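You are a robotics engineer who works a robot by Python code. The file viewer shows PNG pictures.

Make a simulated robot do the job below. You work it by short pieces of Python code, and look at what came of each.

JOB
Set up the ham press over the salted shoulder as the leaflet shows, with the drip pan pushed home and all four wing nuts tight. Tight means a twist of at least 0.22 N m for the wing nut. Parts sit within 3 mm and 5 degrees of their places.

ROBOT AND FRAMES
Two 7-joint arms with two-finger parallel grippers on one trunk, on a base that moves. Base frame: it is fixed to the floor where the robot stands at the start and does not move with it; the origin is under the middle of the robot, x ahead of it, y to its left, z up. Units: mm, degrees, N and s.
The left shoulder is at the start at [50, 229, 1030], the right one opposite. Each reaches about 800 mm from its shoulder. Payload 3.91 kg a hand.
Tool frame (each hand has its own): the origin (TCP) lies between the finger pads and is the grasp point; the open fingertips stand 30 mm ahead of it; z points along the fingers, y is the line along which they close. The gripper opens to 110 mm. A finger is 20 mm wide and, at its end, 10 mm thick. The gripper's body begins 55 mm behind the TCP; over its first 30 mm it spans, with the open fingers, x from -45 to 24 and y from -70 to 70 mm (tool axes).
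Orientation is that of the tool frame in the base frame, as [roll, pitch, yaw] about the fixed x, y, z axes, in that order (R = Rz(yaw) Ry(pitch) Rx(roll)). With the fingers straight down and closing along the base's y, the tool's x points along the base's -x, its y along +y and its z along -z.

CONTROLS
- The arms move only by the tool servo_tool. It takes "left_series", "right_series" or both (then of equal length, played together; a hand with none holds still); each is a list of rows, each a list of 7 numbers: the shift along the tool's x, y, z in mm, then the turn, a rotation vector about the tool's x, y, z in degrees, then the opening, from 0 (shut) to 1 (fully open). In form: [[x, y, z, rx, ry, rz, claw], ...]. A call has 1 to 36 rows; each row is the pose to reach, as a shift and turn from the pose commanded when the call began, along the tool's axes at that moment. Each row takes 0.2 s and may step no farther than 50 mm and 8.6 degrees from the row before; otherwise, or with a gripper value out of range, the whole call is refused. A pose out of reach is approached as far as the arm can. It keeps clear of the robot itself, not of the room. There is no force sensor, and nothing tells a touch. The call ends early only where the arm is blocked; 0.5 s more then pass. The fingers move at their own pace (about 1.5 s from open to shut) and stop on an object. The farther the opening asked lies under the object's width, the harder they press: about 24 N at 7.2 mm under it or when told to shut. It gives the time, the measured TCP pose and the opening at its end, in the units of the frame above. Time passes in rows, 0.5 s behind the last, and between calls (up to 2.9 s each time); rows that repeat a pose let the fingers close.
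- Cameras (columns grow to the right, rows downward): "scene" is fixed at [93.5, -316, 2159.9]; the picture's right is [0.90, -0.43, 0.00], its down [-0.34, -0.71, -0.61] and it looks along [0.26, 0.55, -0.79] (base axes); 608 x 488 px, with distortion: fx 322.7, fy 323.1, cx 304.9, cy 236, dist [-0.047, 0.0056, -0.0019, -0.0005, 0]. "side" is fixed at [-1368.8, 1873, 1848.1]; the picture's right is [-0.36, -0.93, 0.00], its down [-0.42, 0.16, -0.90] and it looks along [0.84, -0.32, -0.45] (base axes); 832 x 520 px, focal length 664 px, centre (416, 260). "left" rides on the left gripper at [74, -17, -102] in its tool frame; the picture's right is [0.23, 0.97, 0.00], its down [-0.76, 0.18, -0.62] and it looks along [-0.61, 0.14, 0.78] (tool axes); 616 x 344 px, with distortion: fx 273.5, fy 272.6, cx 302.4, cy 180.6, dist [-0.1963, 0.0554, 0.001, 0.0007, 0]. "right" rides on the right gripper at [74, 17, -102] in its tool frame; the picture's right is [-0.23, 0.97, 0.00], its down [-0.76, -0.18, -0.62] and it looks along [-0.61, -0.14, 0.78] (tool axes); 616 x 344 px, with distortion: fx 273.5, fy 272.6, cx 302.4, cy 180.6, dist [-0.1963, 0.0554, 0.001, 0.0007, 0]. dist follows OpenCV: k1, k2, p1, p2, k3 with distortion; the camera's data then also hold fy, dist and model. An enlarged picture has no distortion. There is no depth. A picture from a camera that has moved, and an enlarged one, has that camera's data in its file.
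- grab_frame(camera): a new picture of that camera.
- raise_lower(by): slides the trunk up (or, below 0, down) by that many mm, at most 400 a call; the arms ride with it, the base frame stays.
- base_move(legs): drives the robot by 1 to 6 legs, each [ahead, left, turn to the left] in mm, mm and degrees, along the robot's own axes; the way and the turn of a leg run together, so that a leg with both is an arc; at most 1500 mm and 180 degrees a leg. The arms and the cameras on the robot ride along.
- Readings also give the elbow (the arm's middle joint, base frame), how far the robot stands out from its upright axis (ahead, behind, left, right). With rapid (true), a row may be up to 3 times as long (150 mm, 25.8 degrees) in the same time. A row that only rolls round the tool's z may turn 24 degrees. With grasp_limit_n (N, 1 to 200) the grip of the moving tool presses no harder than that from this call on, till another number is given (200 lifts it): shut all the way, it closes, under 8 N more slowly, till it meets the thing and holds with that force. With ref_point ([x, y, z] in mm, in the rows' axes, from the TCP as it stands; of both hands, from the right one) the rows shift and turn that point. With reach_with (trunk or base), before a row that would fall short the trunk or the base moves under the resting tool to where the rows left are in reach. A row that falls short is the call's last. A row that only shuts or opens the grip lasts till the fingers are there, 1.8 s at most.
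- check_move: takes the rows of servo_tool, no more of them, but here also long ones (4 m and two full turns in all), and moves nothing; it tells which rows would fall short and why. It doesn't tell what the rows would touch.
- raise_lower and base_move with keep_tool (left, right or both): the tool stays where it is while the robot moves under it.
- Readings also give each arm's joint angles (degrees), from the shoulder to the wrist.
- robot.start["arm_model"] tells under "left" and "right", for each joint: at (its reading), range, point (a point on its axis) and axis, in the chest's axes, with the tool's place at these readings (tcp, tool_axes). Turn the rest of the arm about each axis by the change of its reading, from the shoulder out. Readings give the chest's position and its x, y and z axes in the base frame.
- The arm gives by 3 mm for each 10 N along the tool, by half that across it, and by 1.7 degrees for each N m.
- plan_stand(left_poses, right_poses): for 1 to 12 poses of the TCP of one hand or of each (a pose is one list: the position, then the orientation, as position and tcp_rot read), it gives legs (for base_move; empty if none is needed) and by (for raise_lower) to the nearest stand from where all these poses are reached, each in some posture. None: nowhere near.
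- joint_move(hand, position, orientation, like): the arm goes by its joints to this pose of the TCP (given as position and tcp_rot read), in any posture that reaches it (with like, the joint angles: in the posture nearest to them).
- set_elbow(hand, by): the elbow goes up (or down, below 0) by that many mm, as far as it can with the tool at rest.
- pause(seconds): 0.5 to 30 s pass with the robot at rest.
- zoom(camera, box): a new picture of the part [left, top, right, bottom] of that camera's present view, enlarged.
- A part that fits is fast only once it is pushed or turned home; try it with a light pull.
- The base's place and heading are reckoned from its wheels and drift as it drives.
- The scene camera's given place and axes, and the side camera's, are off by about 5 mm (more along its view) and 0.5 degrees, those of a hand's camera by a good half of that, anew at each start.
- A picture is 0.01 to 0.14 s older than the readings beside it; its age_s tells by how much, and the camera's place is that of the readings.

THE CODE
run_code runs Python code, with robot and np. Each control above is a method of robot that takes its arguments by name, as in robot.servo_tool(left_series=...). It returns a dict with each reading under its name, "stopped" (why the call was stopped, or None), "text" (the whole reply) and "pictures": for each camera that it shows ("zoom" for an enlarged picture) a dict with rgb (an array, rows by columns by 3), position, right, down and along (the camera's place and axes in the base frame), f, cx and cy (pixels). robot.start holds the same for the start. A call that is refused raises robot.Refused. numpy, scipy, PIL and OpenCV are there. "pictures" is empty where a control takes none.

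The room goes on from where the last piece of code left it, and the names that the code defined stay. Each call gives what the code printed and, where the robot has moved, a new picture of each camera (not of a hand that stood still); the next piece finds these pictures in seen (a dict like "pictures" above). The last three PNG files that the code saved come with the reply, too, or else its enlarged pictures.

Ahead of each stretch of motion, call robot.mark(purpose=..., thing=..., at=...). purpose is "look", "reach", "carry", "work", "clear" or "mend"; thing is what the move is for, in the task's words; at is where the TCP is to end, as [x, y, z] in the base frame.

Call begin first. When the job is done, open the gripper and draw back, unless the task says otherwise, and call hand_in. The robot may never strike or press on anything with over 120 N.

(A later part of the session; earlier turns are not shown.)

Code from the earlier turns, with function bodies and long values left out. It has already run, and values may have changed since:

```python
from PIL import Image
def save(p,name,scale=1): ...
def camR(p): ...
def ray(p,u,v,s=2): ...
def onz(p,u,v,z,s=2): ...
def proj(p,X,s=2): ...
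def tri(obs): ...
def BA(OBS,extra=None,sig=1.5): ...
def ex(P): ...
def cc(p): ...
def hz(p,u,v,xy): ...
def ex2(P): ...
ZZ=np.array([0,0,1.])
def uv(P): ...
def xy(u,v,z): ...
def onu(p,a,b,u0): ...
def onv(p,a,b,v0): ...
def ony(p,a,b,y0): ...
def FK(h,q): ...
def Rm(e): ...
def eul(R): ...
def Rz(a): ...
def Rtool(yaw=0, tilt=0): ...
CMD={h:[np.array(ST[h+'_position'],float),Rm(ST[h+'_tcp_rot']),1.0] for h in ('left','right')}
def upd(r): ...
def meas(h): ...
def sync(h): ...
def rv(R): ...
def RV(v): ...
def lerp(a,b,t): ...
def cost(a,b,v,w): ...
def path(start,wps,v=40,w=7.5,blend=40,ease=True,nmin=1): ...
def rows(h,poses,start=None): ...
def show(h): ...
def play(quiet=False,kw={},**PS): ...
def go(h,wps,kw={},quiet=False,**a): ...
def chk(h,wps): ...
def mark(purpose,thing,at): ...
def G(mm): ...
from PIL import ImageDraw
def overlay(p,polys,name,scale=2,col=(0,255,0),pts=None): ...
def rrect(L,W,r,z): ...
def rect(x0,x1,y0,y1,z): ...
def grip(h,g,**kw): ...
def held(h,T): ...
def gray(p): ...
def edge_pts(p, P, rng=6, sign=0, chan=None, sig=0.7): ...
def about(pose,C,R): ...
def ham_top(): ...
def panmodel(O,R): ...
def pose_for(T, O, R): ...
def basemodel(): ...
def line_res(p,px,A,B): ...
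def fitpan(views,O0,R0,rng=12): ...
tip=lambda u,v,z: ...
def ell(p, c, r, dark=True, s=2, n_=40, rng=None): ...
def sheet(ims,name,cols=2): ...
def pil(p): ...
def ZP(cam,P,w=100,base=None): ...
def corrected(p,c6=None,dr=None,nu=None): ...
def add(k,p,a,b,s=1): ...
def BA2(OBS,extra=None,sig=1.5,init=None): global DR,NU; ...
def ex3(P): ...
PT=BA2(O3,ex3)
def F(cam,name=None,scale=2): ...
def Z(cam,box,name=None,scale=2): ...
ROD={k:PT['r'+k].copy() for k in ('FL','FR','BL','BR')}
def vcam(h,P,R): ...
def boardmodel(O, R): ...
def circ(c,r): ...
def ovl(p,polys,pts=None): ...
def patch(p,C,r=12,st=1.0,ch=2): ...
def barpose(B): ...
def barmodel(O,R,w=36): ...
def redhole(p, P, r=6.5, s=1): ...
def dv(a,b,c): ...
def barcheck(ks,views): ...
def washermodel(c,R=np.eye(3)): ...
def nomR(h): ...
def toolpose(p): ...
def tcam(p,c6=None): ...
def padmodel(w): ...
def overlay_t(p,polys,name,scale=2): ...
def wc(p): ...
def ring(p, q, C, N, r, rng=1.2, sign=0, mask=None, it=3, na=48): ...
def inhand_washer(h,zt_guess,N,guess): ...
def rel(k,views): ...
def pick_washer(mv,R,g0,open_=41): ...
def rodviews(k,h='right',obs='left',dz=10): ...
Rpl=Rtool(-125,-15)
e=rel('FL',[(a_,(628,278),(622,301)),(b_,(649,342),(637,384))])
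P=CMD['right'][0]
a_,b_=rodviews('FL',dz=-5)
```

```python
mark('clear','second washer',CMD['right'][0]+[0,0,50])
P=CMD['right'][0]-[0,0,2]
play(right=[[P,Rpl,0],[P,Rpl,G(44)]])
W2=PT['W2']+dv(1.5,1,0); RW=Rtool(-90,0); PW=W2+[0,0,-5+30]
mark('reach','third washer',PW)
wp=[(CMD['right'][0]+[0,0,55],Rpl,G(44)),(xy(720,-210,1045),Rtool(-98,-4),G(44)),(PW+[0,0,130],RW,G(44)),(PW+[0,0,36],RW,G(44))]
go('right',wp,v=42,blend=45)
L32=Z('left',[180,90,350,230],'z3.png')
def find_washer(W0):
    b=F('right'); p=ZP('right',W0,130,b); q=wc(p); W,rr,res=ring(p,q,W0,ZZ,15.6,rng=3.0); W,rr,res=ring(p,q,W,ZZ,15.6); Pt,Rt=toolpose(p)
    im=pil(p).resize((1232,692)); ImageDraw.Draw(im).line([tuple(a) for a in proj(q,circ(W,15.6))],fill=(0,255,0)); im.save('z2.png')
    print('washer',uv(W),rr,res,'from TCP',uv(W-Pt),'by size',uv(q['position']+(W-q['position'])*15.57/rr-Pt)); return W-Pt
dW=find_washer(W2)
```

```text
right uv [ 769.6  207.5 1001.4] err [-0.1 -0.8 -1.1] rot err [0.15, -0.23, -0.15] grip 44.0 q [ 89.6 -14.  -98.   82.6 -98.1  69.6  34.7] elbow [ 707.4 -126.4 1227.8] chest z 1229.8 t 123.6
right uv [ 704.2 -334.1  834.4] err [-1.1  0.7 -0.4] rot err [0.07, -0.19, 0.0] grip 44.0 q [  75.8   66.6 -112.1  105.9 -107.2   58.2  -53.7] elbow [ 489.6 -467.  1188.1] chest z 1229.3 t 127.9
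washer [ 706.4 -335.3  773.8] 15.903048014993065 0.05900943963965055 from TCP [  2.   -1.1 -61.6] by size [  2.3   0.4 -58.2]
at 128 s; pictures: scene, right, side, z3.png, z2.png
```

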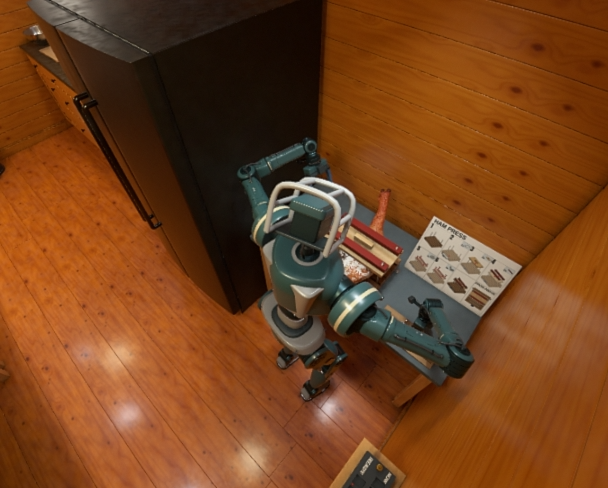

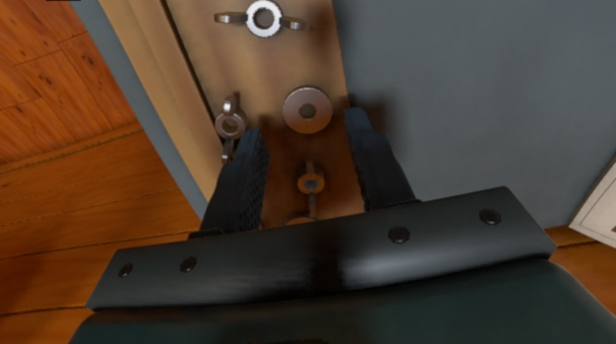

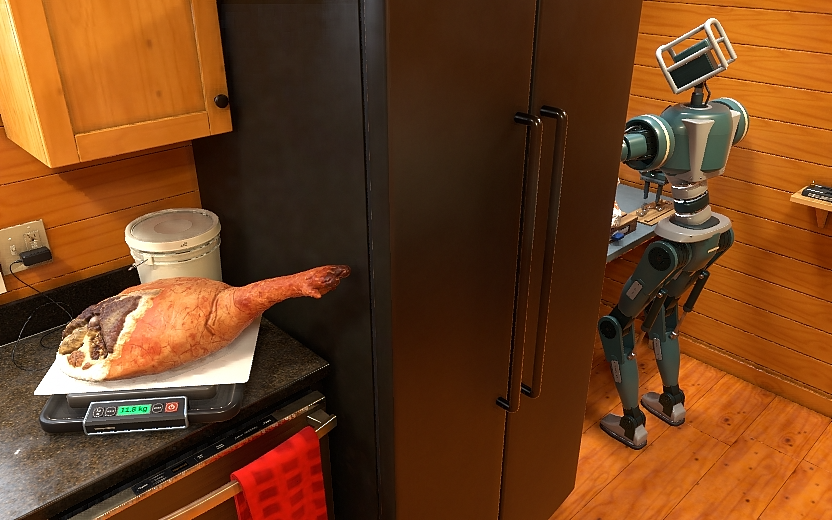

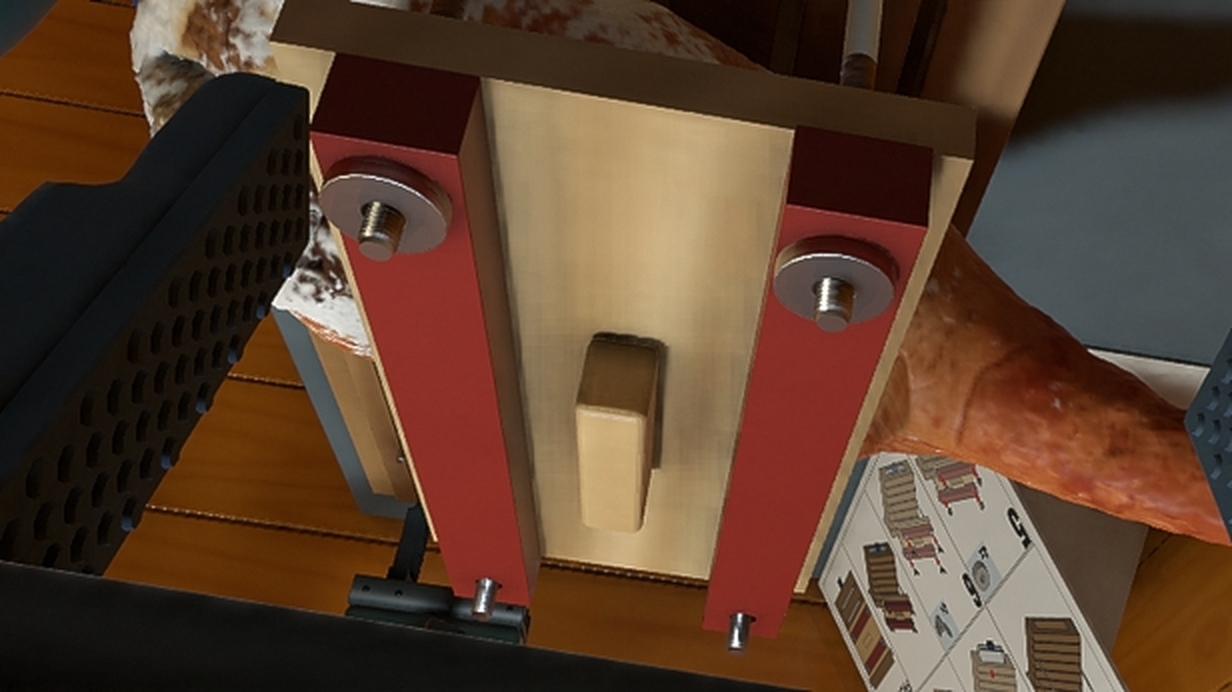

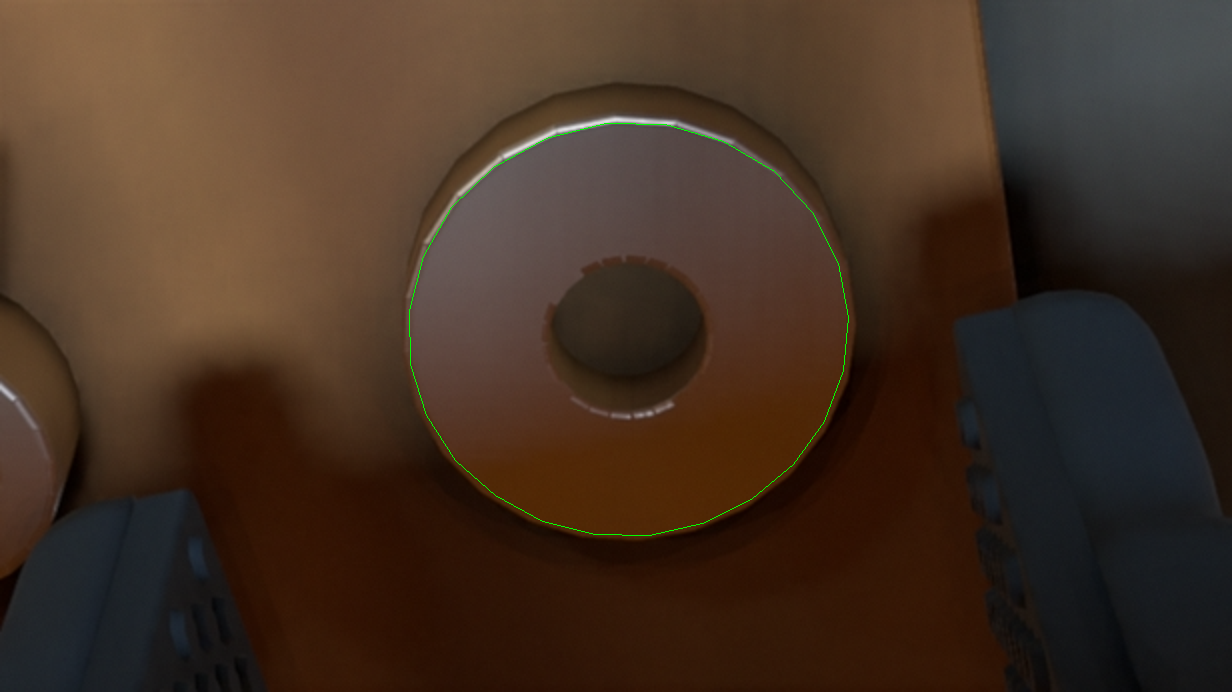

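```python
print(CMD)
print(dW, uv(CMD['right'][0]))
p=F('right','z1.png')
```

```text
{'left': [array([ 666.2,  673.6, 1100. ]), array([[-0.3,  1. ,  0.1],
       [ 0.9,  0.3, -0.4],
       [-0.4, -0. , -0.9]]), np.float64(1.0)], 'right': [array([779.4, -46.2, 834.8]), array([[-0.4,  0.9,  0. ],
       [ 0.9,  0.4,  0. ],
       [ 0. ,  0. , -1. ]]), np.float64(0.4)]}
[  2.3  -0.3 -61.6] [ 705.3 -334.9  834.8]
at 128 s; pictures: z1.png
```

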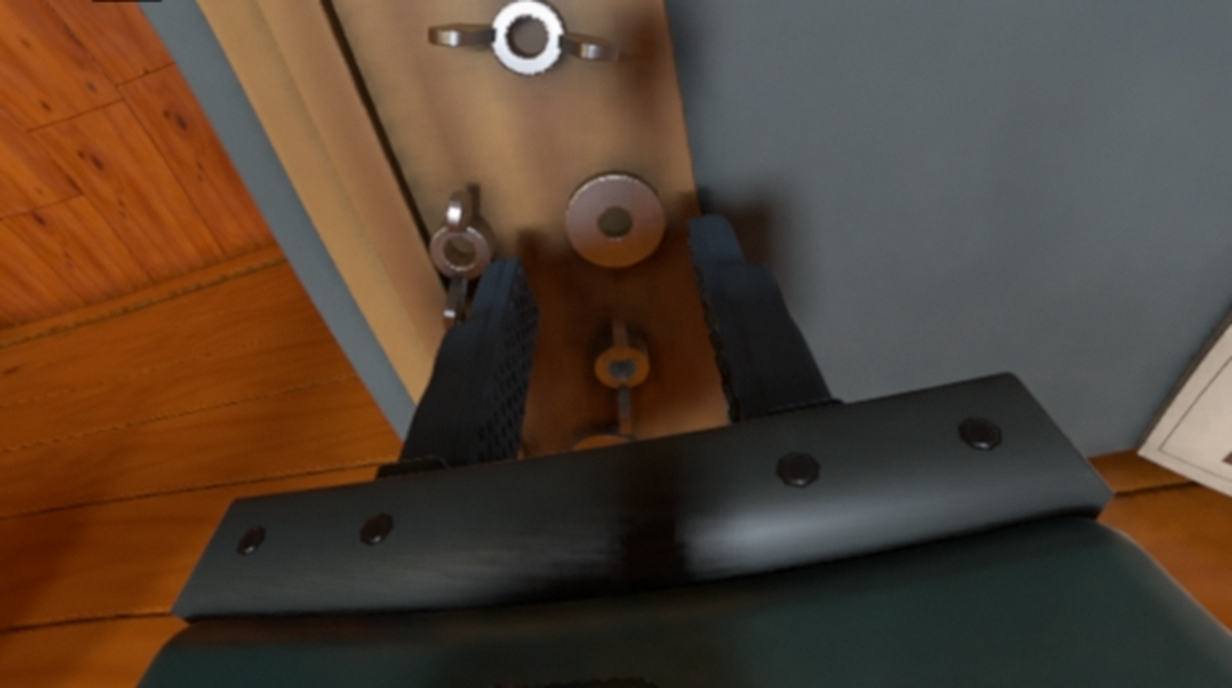

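```python
Cw=pick_washer(dW+np.array([0,0,25.5]),RW,np.array([0,0,25.]))
print(Cw)
```

```text
right uv [ 707.3 -335.8  798.6] err [-0.1  0.2 -0. ] rot err [0.07, -0.19, 0.0] grip 40.8 q [  71.3   62.8 -112.6  100.1 -108.5   53.5  -53.7] elbow [ 504.7 -457.8 1169.7] chest z 1229.4 t 128.9
right uv [ 707.  -335.9  798.7] err [-0.4  0.1  0.1] rot err [0.07, -0.19, 0.0] grip 30.8 q [  71.3   62.8 -112.6  100.2 -108.5   53.6  -53.7] elbow [ 504.7 -457.8 1169.7] chest z 1229.3 t 129.7
in hand [ 0.  0. 25.] [-0.6 -0.1 25. ] 15.812529007332367 0.06909231035923824
[-0.6 -0.1 25. ]
at 130 s; pictures: scene, right, side, z1.png
```

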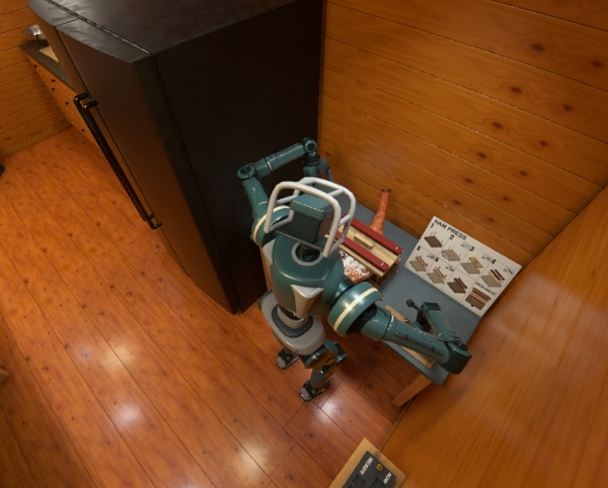

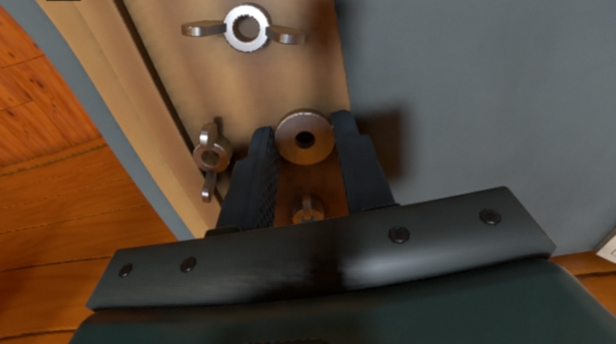

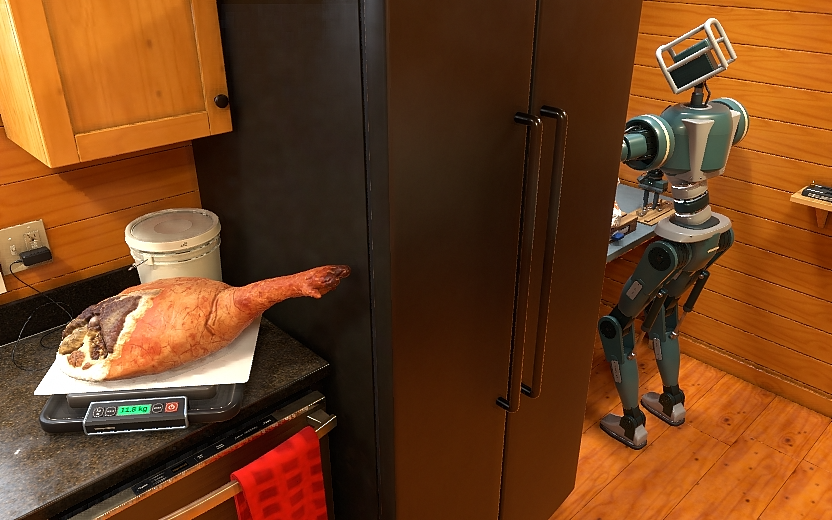

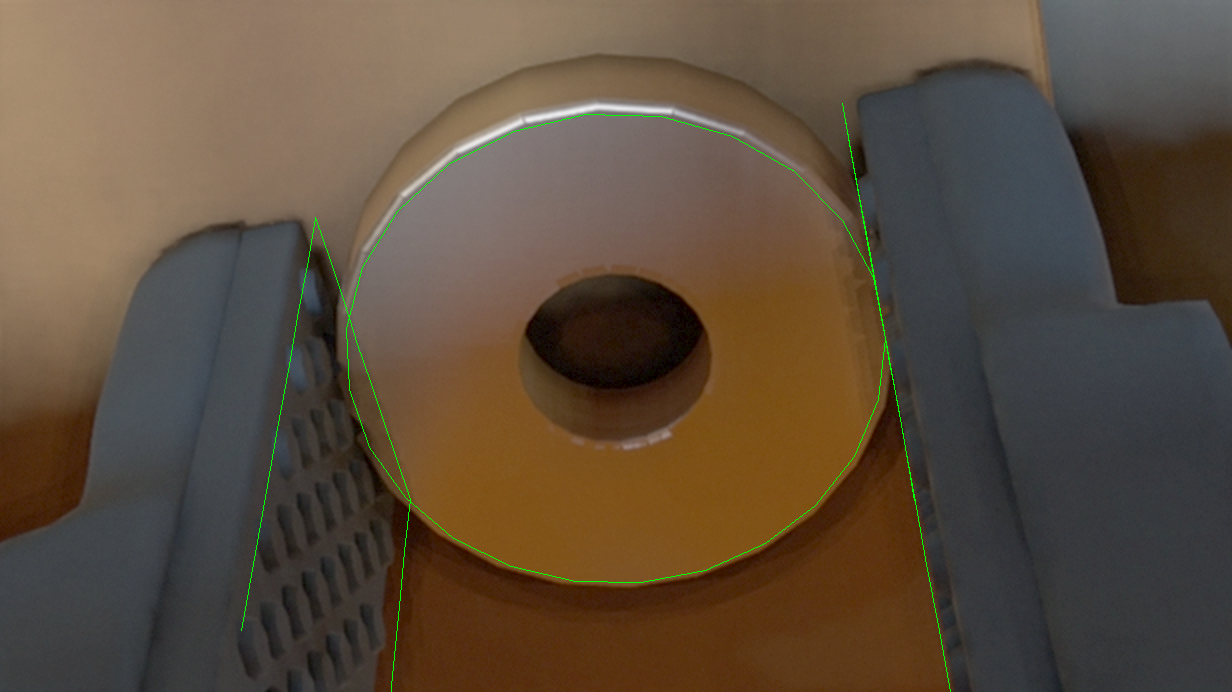

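```python
Rpl=RW
Ph=ROD['BR']+[0,0,12.5]-Rpl@Cw
g=CMD['right'][2]
wps=[(xy(712,-330,900),RW,g),(xy(830,-175,1065),RW,g),(Ph+[0,0,32],Rpl,g),(Ph,Rpl,g)]
print(chk('right',wps))
mark('carry','third washer',Ph)
go('right',wps,v=42,blend=45)
a_,b_=rodviews('BR',dz=12.5)
```

```text
every row is in reach
{'stopped': None, 'text': 'every row is in reach', 'every row is in reach': '', 'pictures': {}}
right uv [ 886.7  -71.7 1019.8] err [-0.3 -0.6 -1.6] rot err [0.11, -0.28, 0.0] grip 30.8 q [ 90.8  17.7 -96.   78.8 -88.3  84.3 -38. ] elbow [ 685.2 -295.6 1235.4] chest z 1235.8 t 132.9
at 133 s; pictures: scene, right, side, z2.png, z3.png
```

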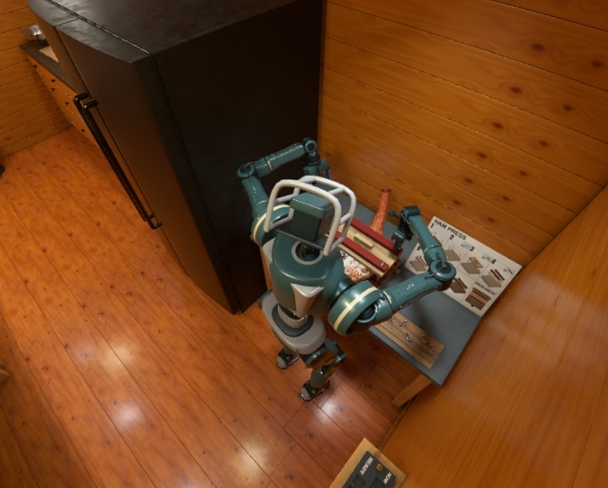

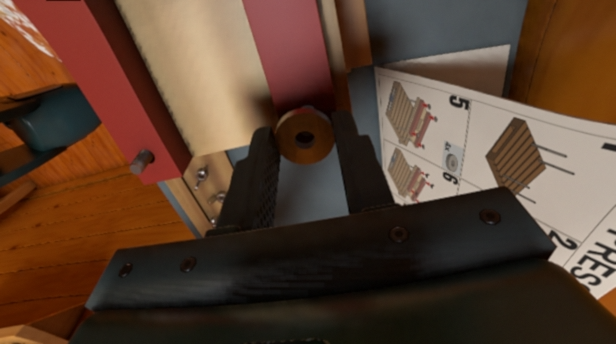

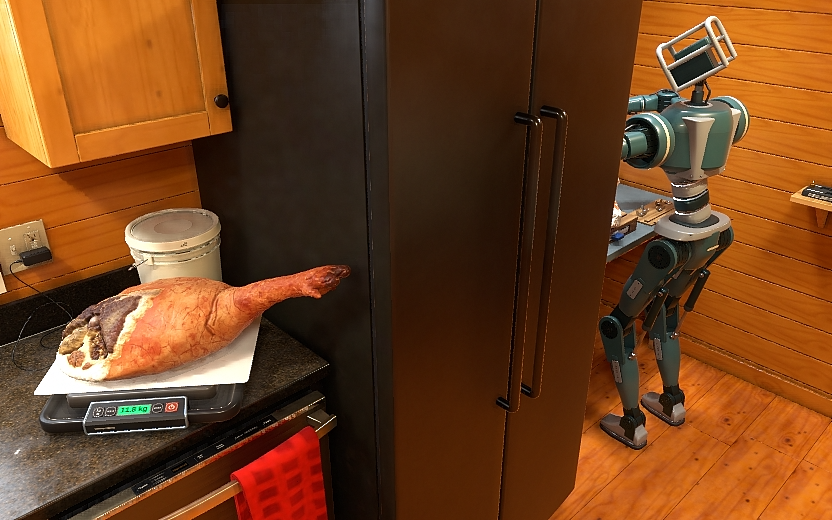

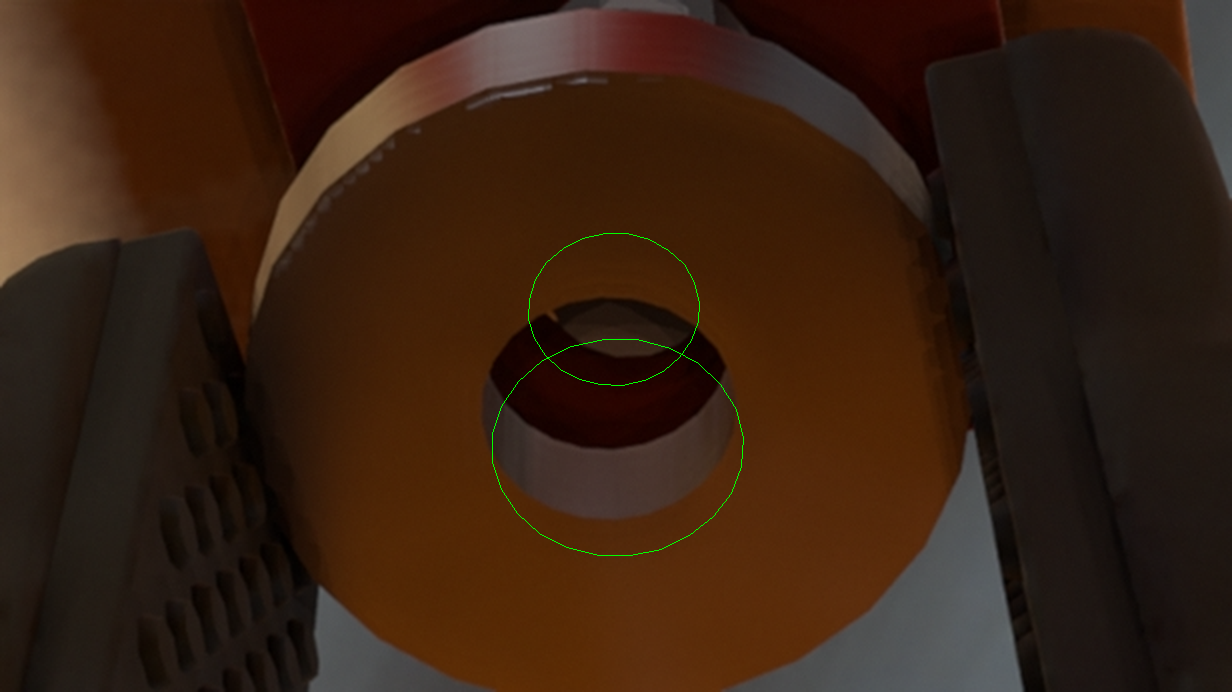

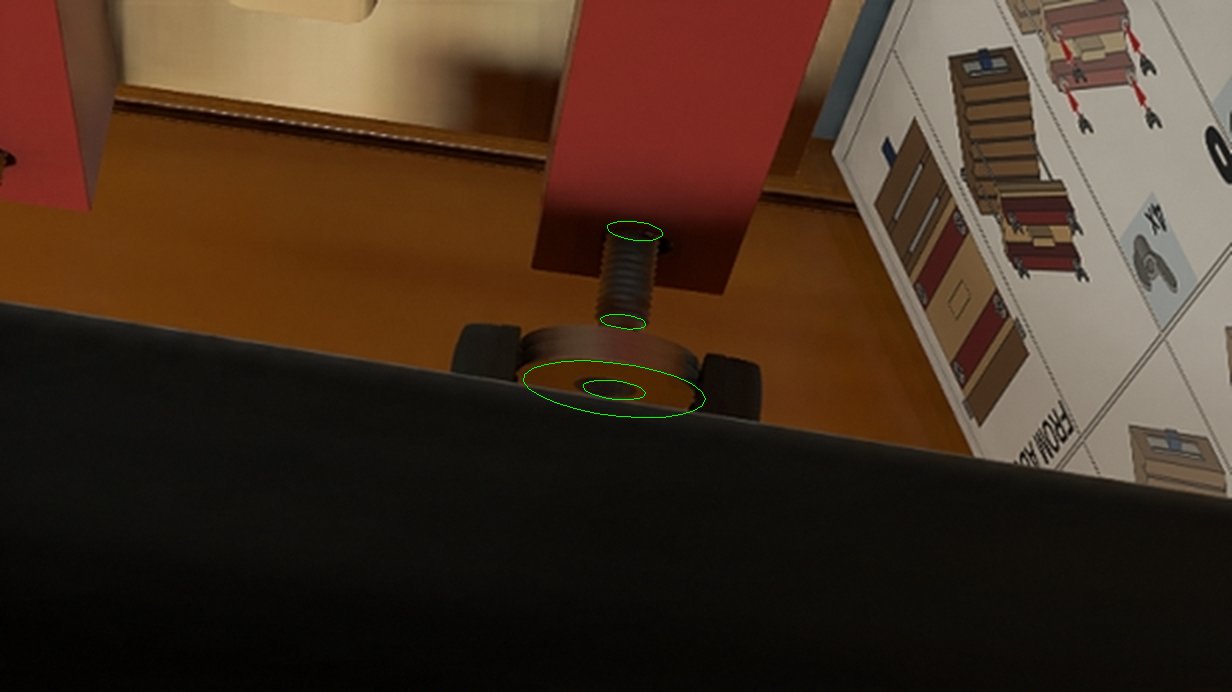

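```python
e=rel('BR',[(a_,(635,274),(607,408)),(b_,(622,321),(608,388))])
e=rel('BR',[(a_,(635,280),(607,408)),(b_,None,(608,388))])
im=pil(a_).resize((1232,692)).crop((450,250,780,550)); arr=np.array(im).astype(float); arr=np.clip(arr*3,0,255).astype('uint8'); Image.fromarray(arr).resize((990,900),Image.LANCZOS).save('z1.png')
```

```text
offset [-1.14, 0.6, 12.61] [0.2, 0.2]
offset [-1.23, 0.85, 12.56] [0.1, 0.1]
at 133 s; pictures: z1.png
```

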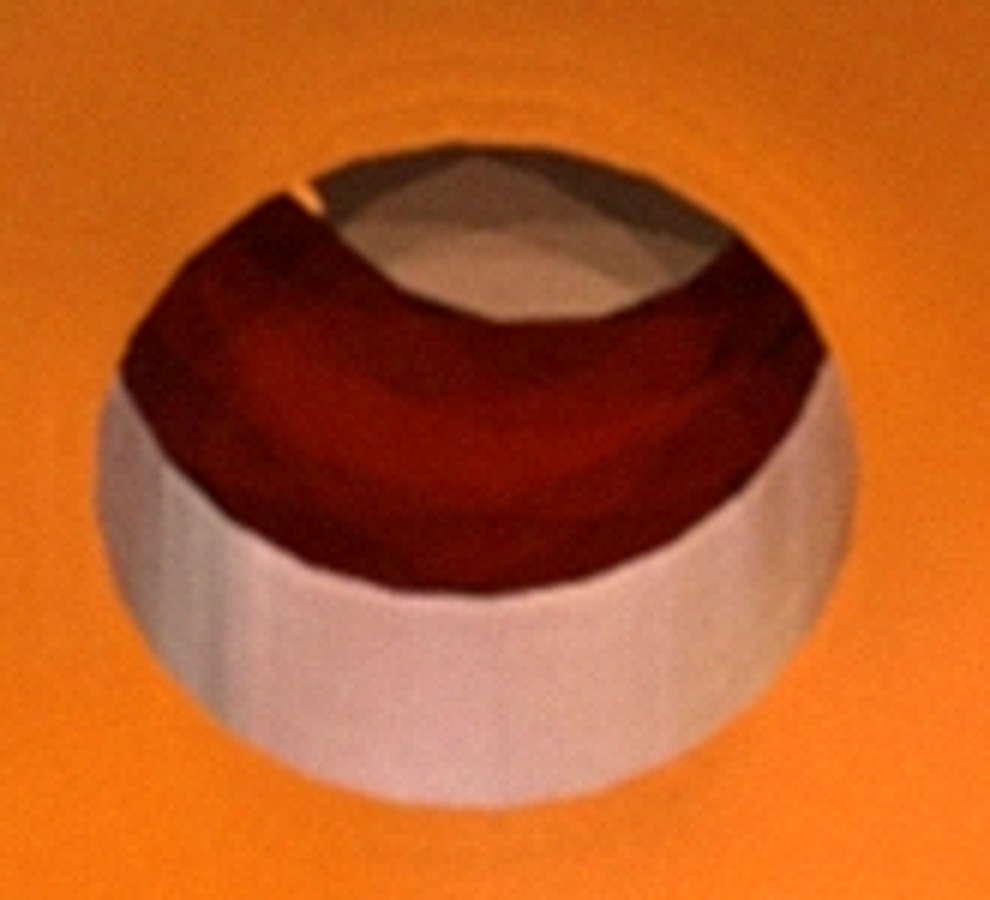

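```python
P0=CMD['right'][0].copy()
go('right',[(P0+dv(1.05,-0.8,-4),Rpl,g),(P0+dv(1.05,-0.8,-11),Rpl,g)],v=5,blend=2,ease=False)
a_,b_=rodviews('BR',dz=1.5)
```

```text
right uv [ 888.7  -71.8 1009.2] err [ 0.6  0.1 -1.2] rot err [0.17, -0.15, -0.0] grip 30.8 q [ 89.9  17.3 -96.4  77.9 -88.7  83.6 -38.5] elbow [ 685.6 -293.6 1232.6] chest z 1235.8 t 134.0
at 134 s; pictures: scene, right, side, z2.png, z3.png
```

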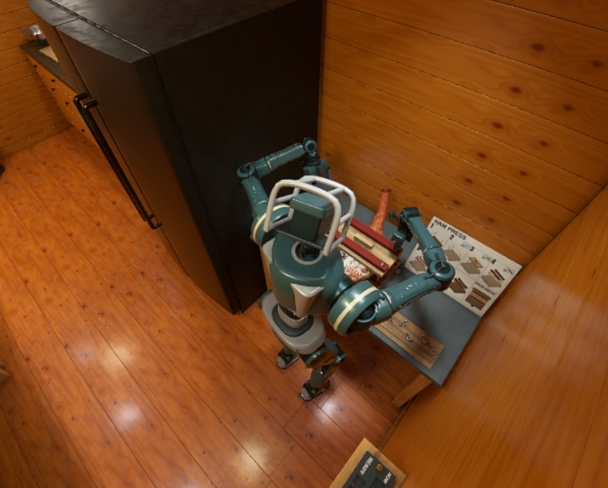

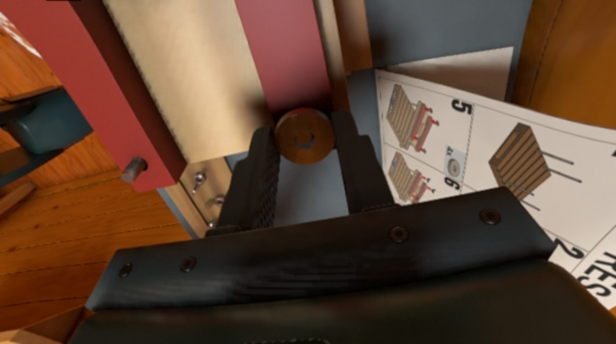

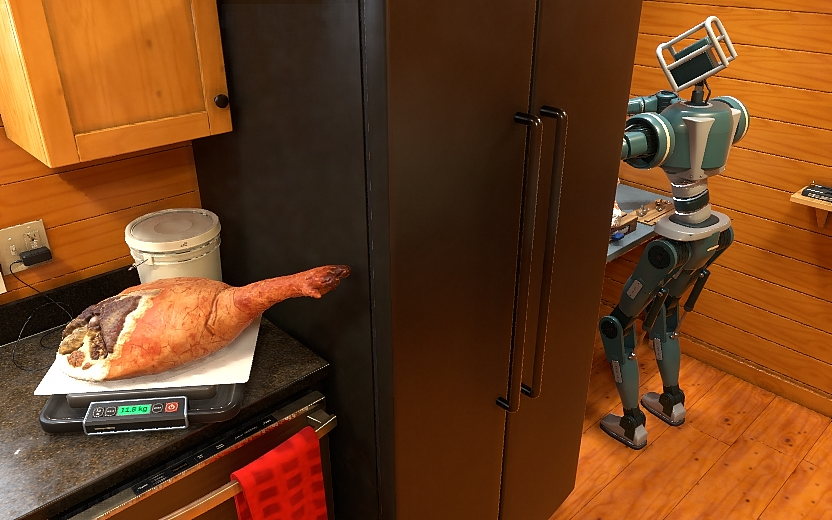

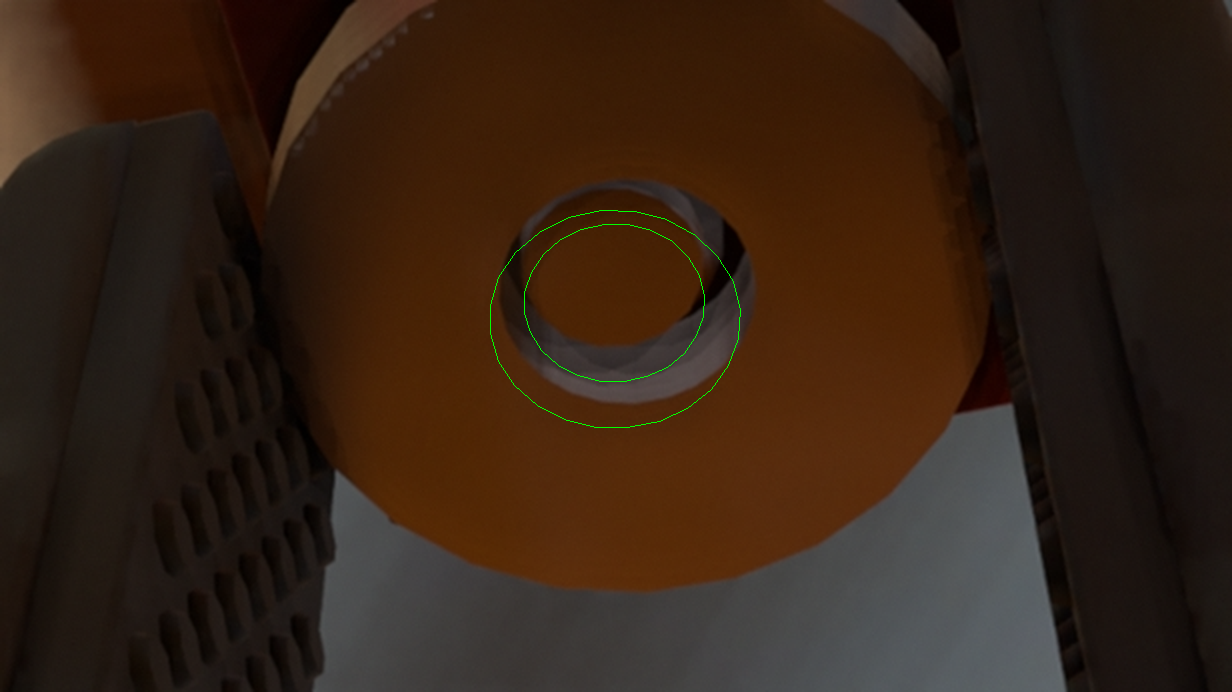

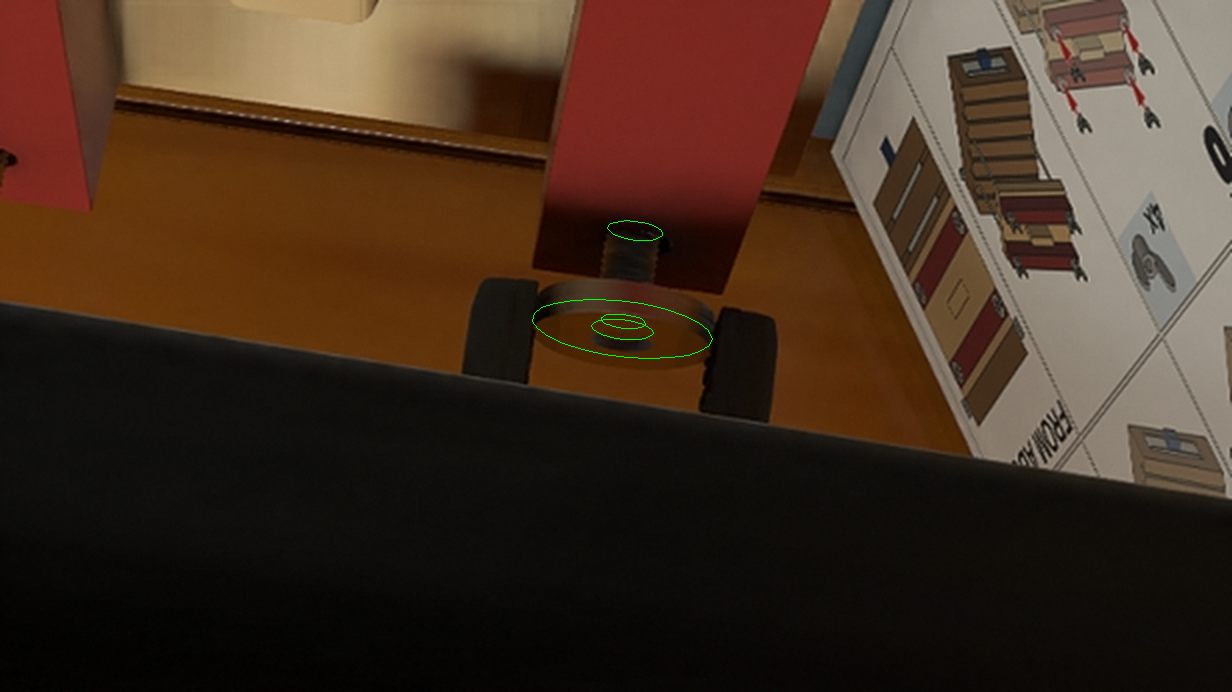

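```python
p=ZP('scene',PT['N3'],110); overlay(p,[circ(PT['W4'],16)]+[circ(PT[k],10) for k in ['N1','N2','N3','N4']],'z1.png')
P1=CMD['right'][0]+dv(-0.4,0,-12)
go('right',[(P1,Rpl,g)],v=8)
a_,b_=rodviews('BR',dz=-10.3)
```

```text
right uv [888.9 -73.  996.8] err [ 1.2 -1.1 -1.6] rot err [0.11, -0.28, 0.0] grip 30.8 q [ 88.9  17.1 -97.   77.6 -89.6  82.5 -38.4] elbow [ 683.1 -294.  1227.5] chest z 1235.9 t 135.0
at 135 s; pictures: scene, right, side, z1.png, z2.png, z3.png
```

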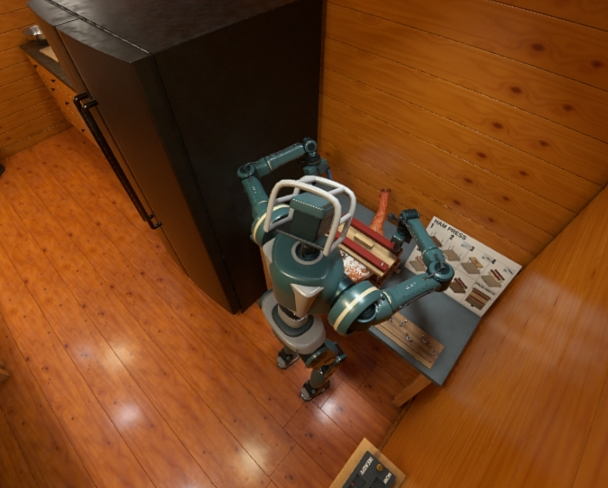

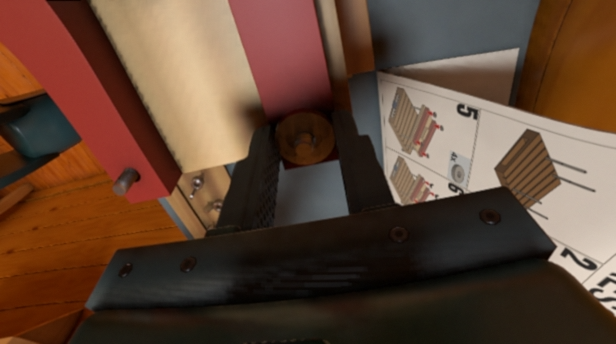

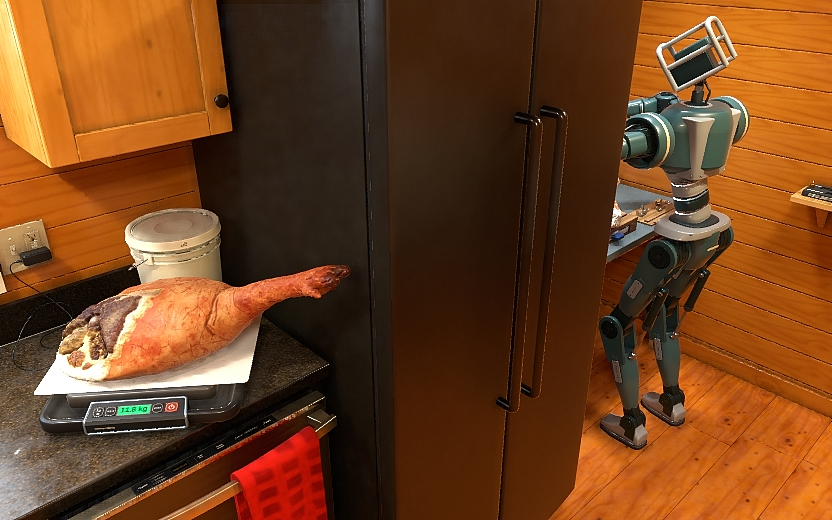

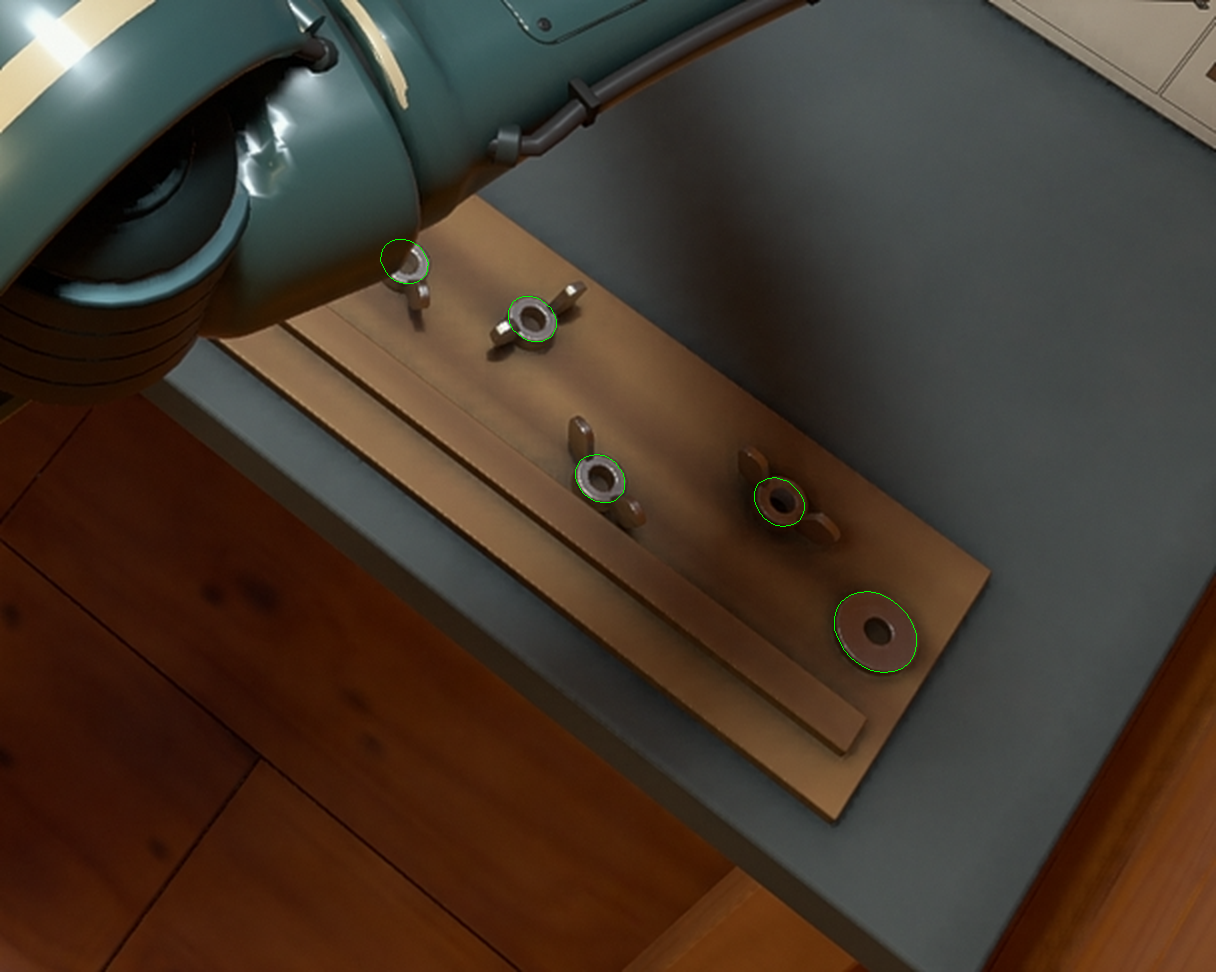

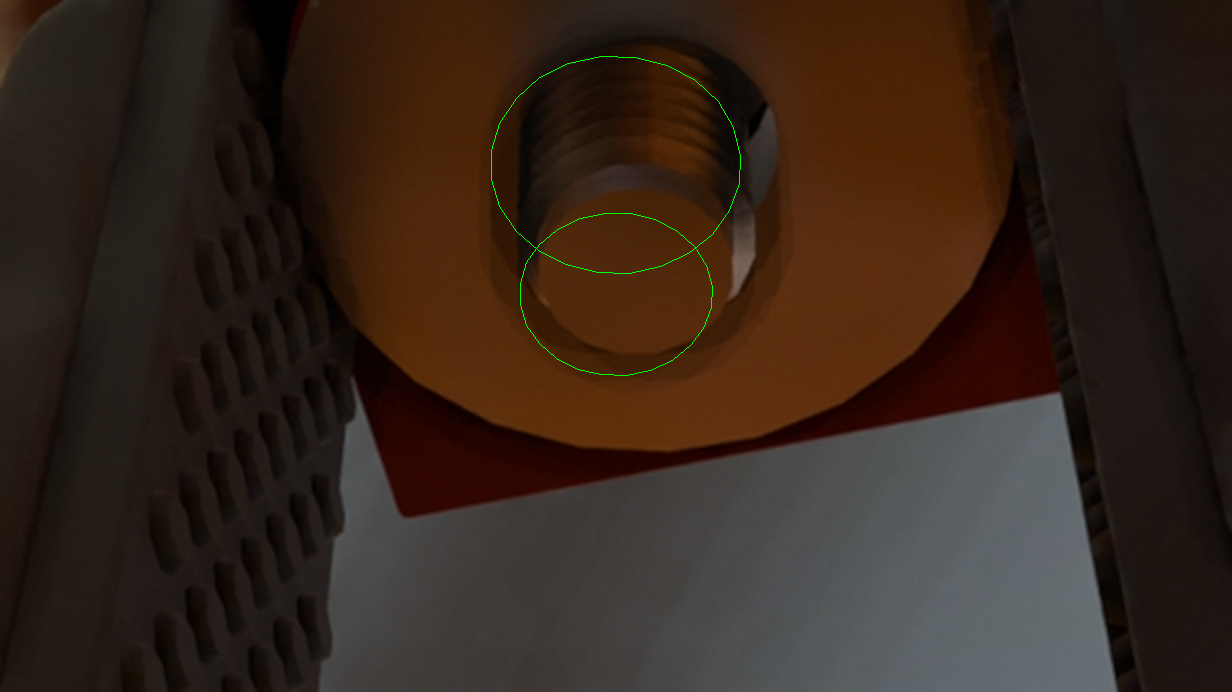

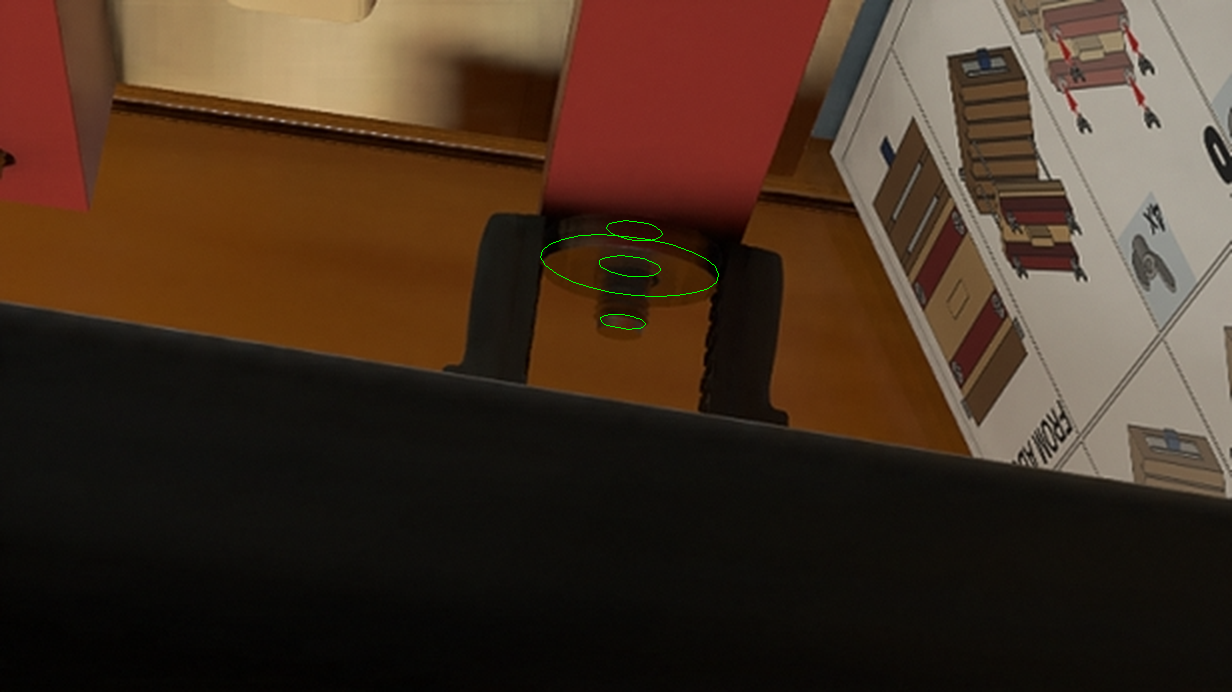

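```python
RW4=Rtool(-142,0)
W0=PT['W4']+dv(1.5,1,0)
Ph=W0+[0,0,60]
P0=CMD['right'][0].copy()
wps=[(P0+[0,0,55],RW,G(42)),(xy(800,-230,1030),Rtool(-105,0),G(42)),(Ph+dv(0,8,75),RW4,G(42)),(Ph,RW4,G(42))]
print(chk('right',wps)['text'])
mark('clear','third washer',P0+[0,0,55])
grip('right',G(42))
mark('reach','fourth washer',Ph)
go('right',wps,v=42,blend=40)
dW=find_washer(W0)
b=ZP('left',ROD['BR'],100); save(b,'z3.png') if False else overlay(b,[],'z3.png')
```

```text
every row is in reach
every row is in reach
right uv [888.7 -71.4 998.2] err [ 1.   0.5 -0.2] rot err [0.11, -0.28, 0.0] grip 41.5 q [ 88.8  17.1 -97.   77.6 -89.7  82.4 -38.4] elbow [ 687.7 -291.  1227.2] chest z 1235.8 t 135.5
right uv [ 677.3 -445.   831.2] err [ 1.5  0.1 -2.6] rot err [0.04, -0.14, -0.2] grip 41.5 q [  68.    76.1 -105.1   94.3  -99.6   54.   -24.9] elbow [ 436.4 -477.7 1199.1] chest z 1238.6 t 139.0
washer [ 676.4 -445.3  773.8] 15.873130144747366 0.058340367785504554 from TCP [ -0.1  -0.9 -57.1] by size [  1.2  -0.3 -54.1]
at 139 s; pictures: scene, right, side, z2.png, z3.png
```

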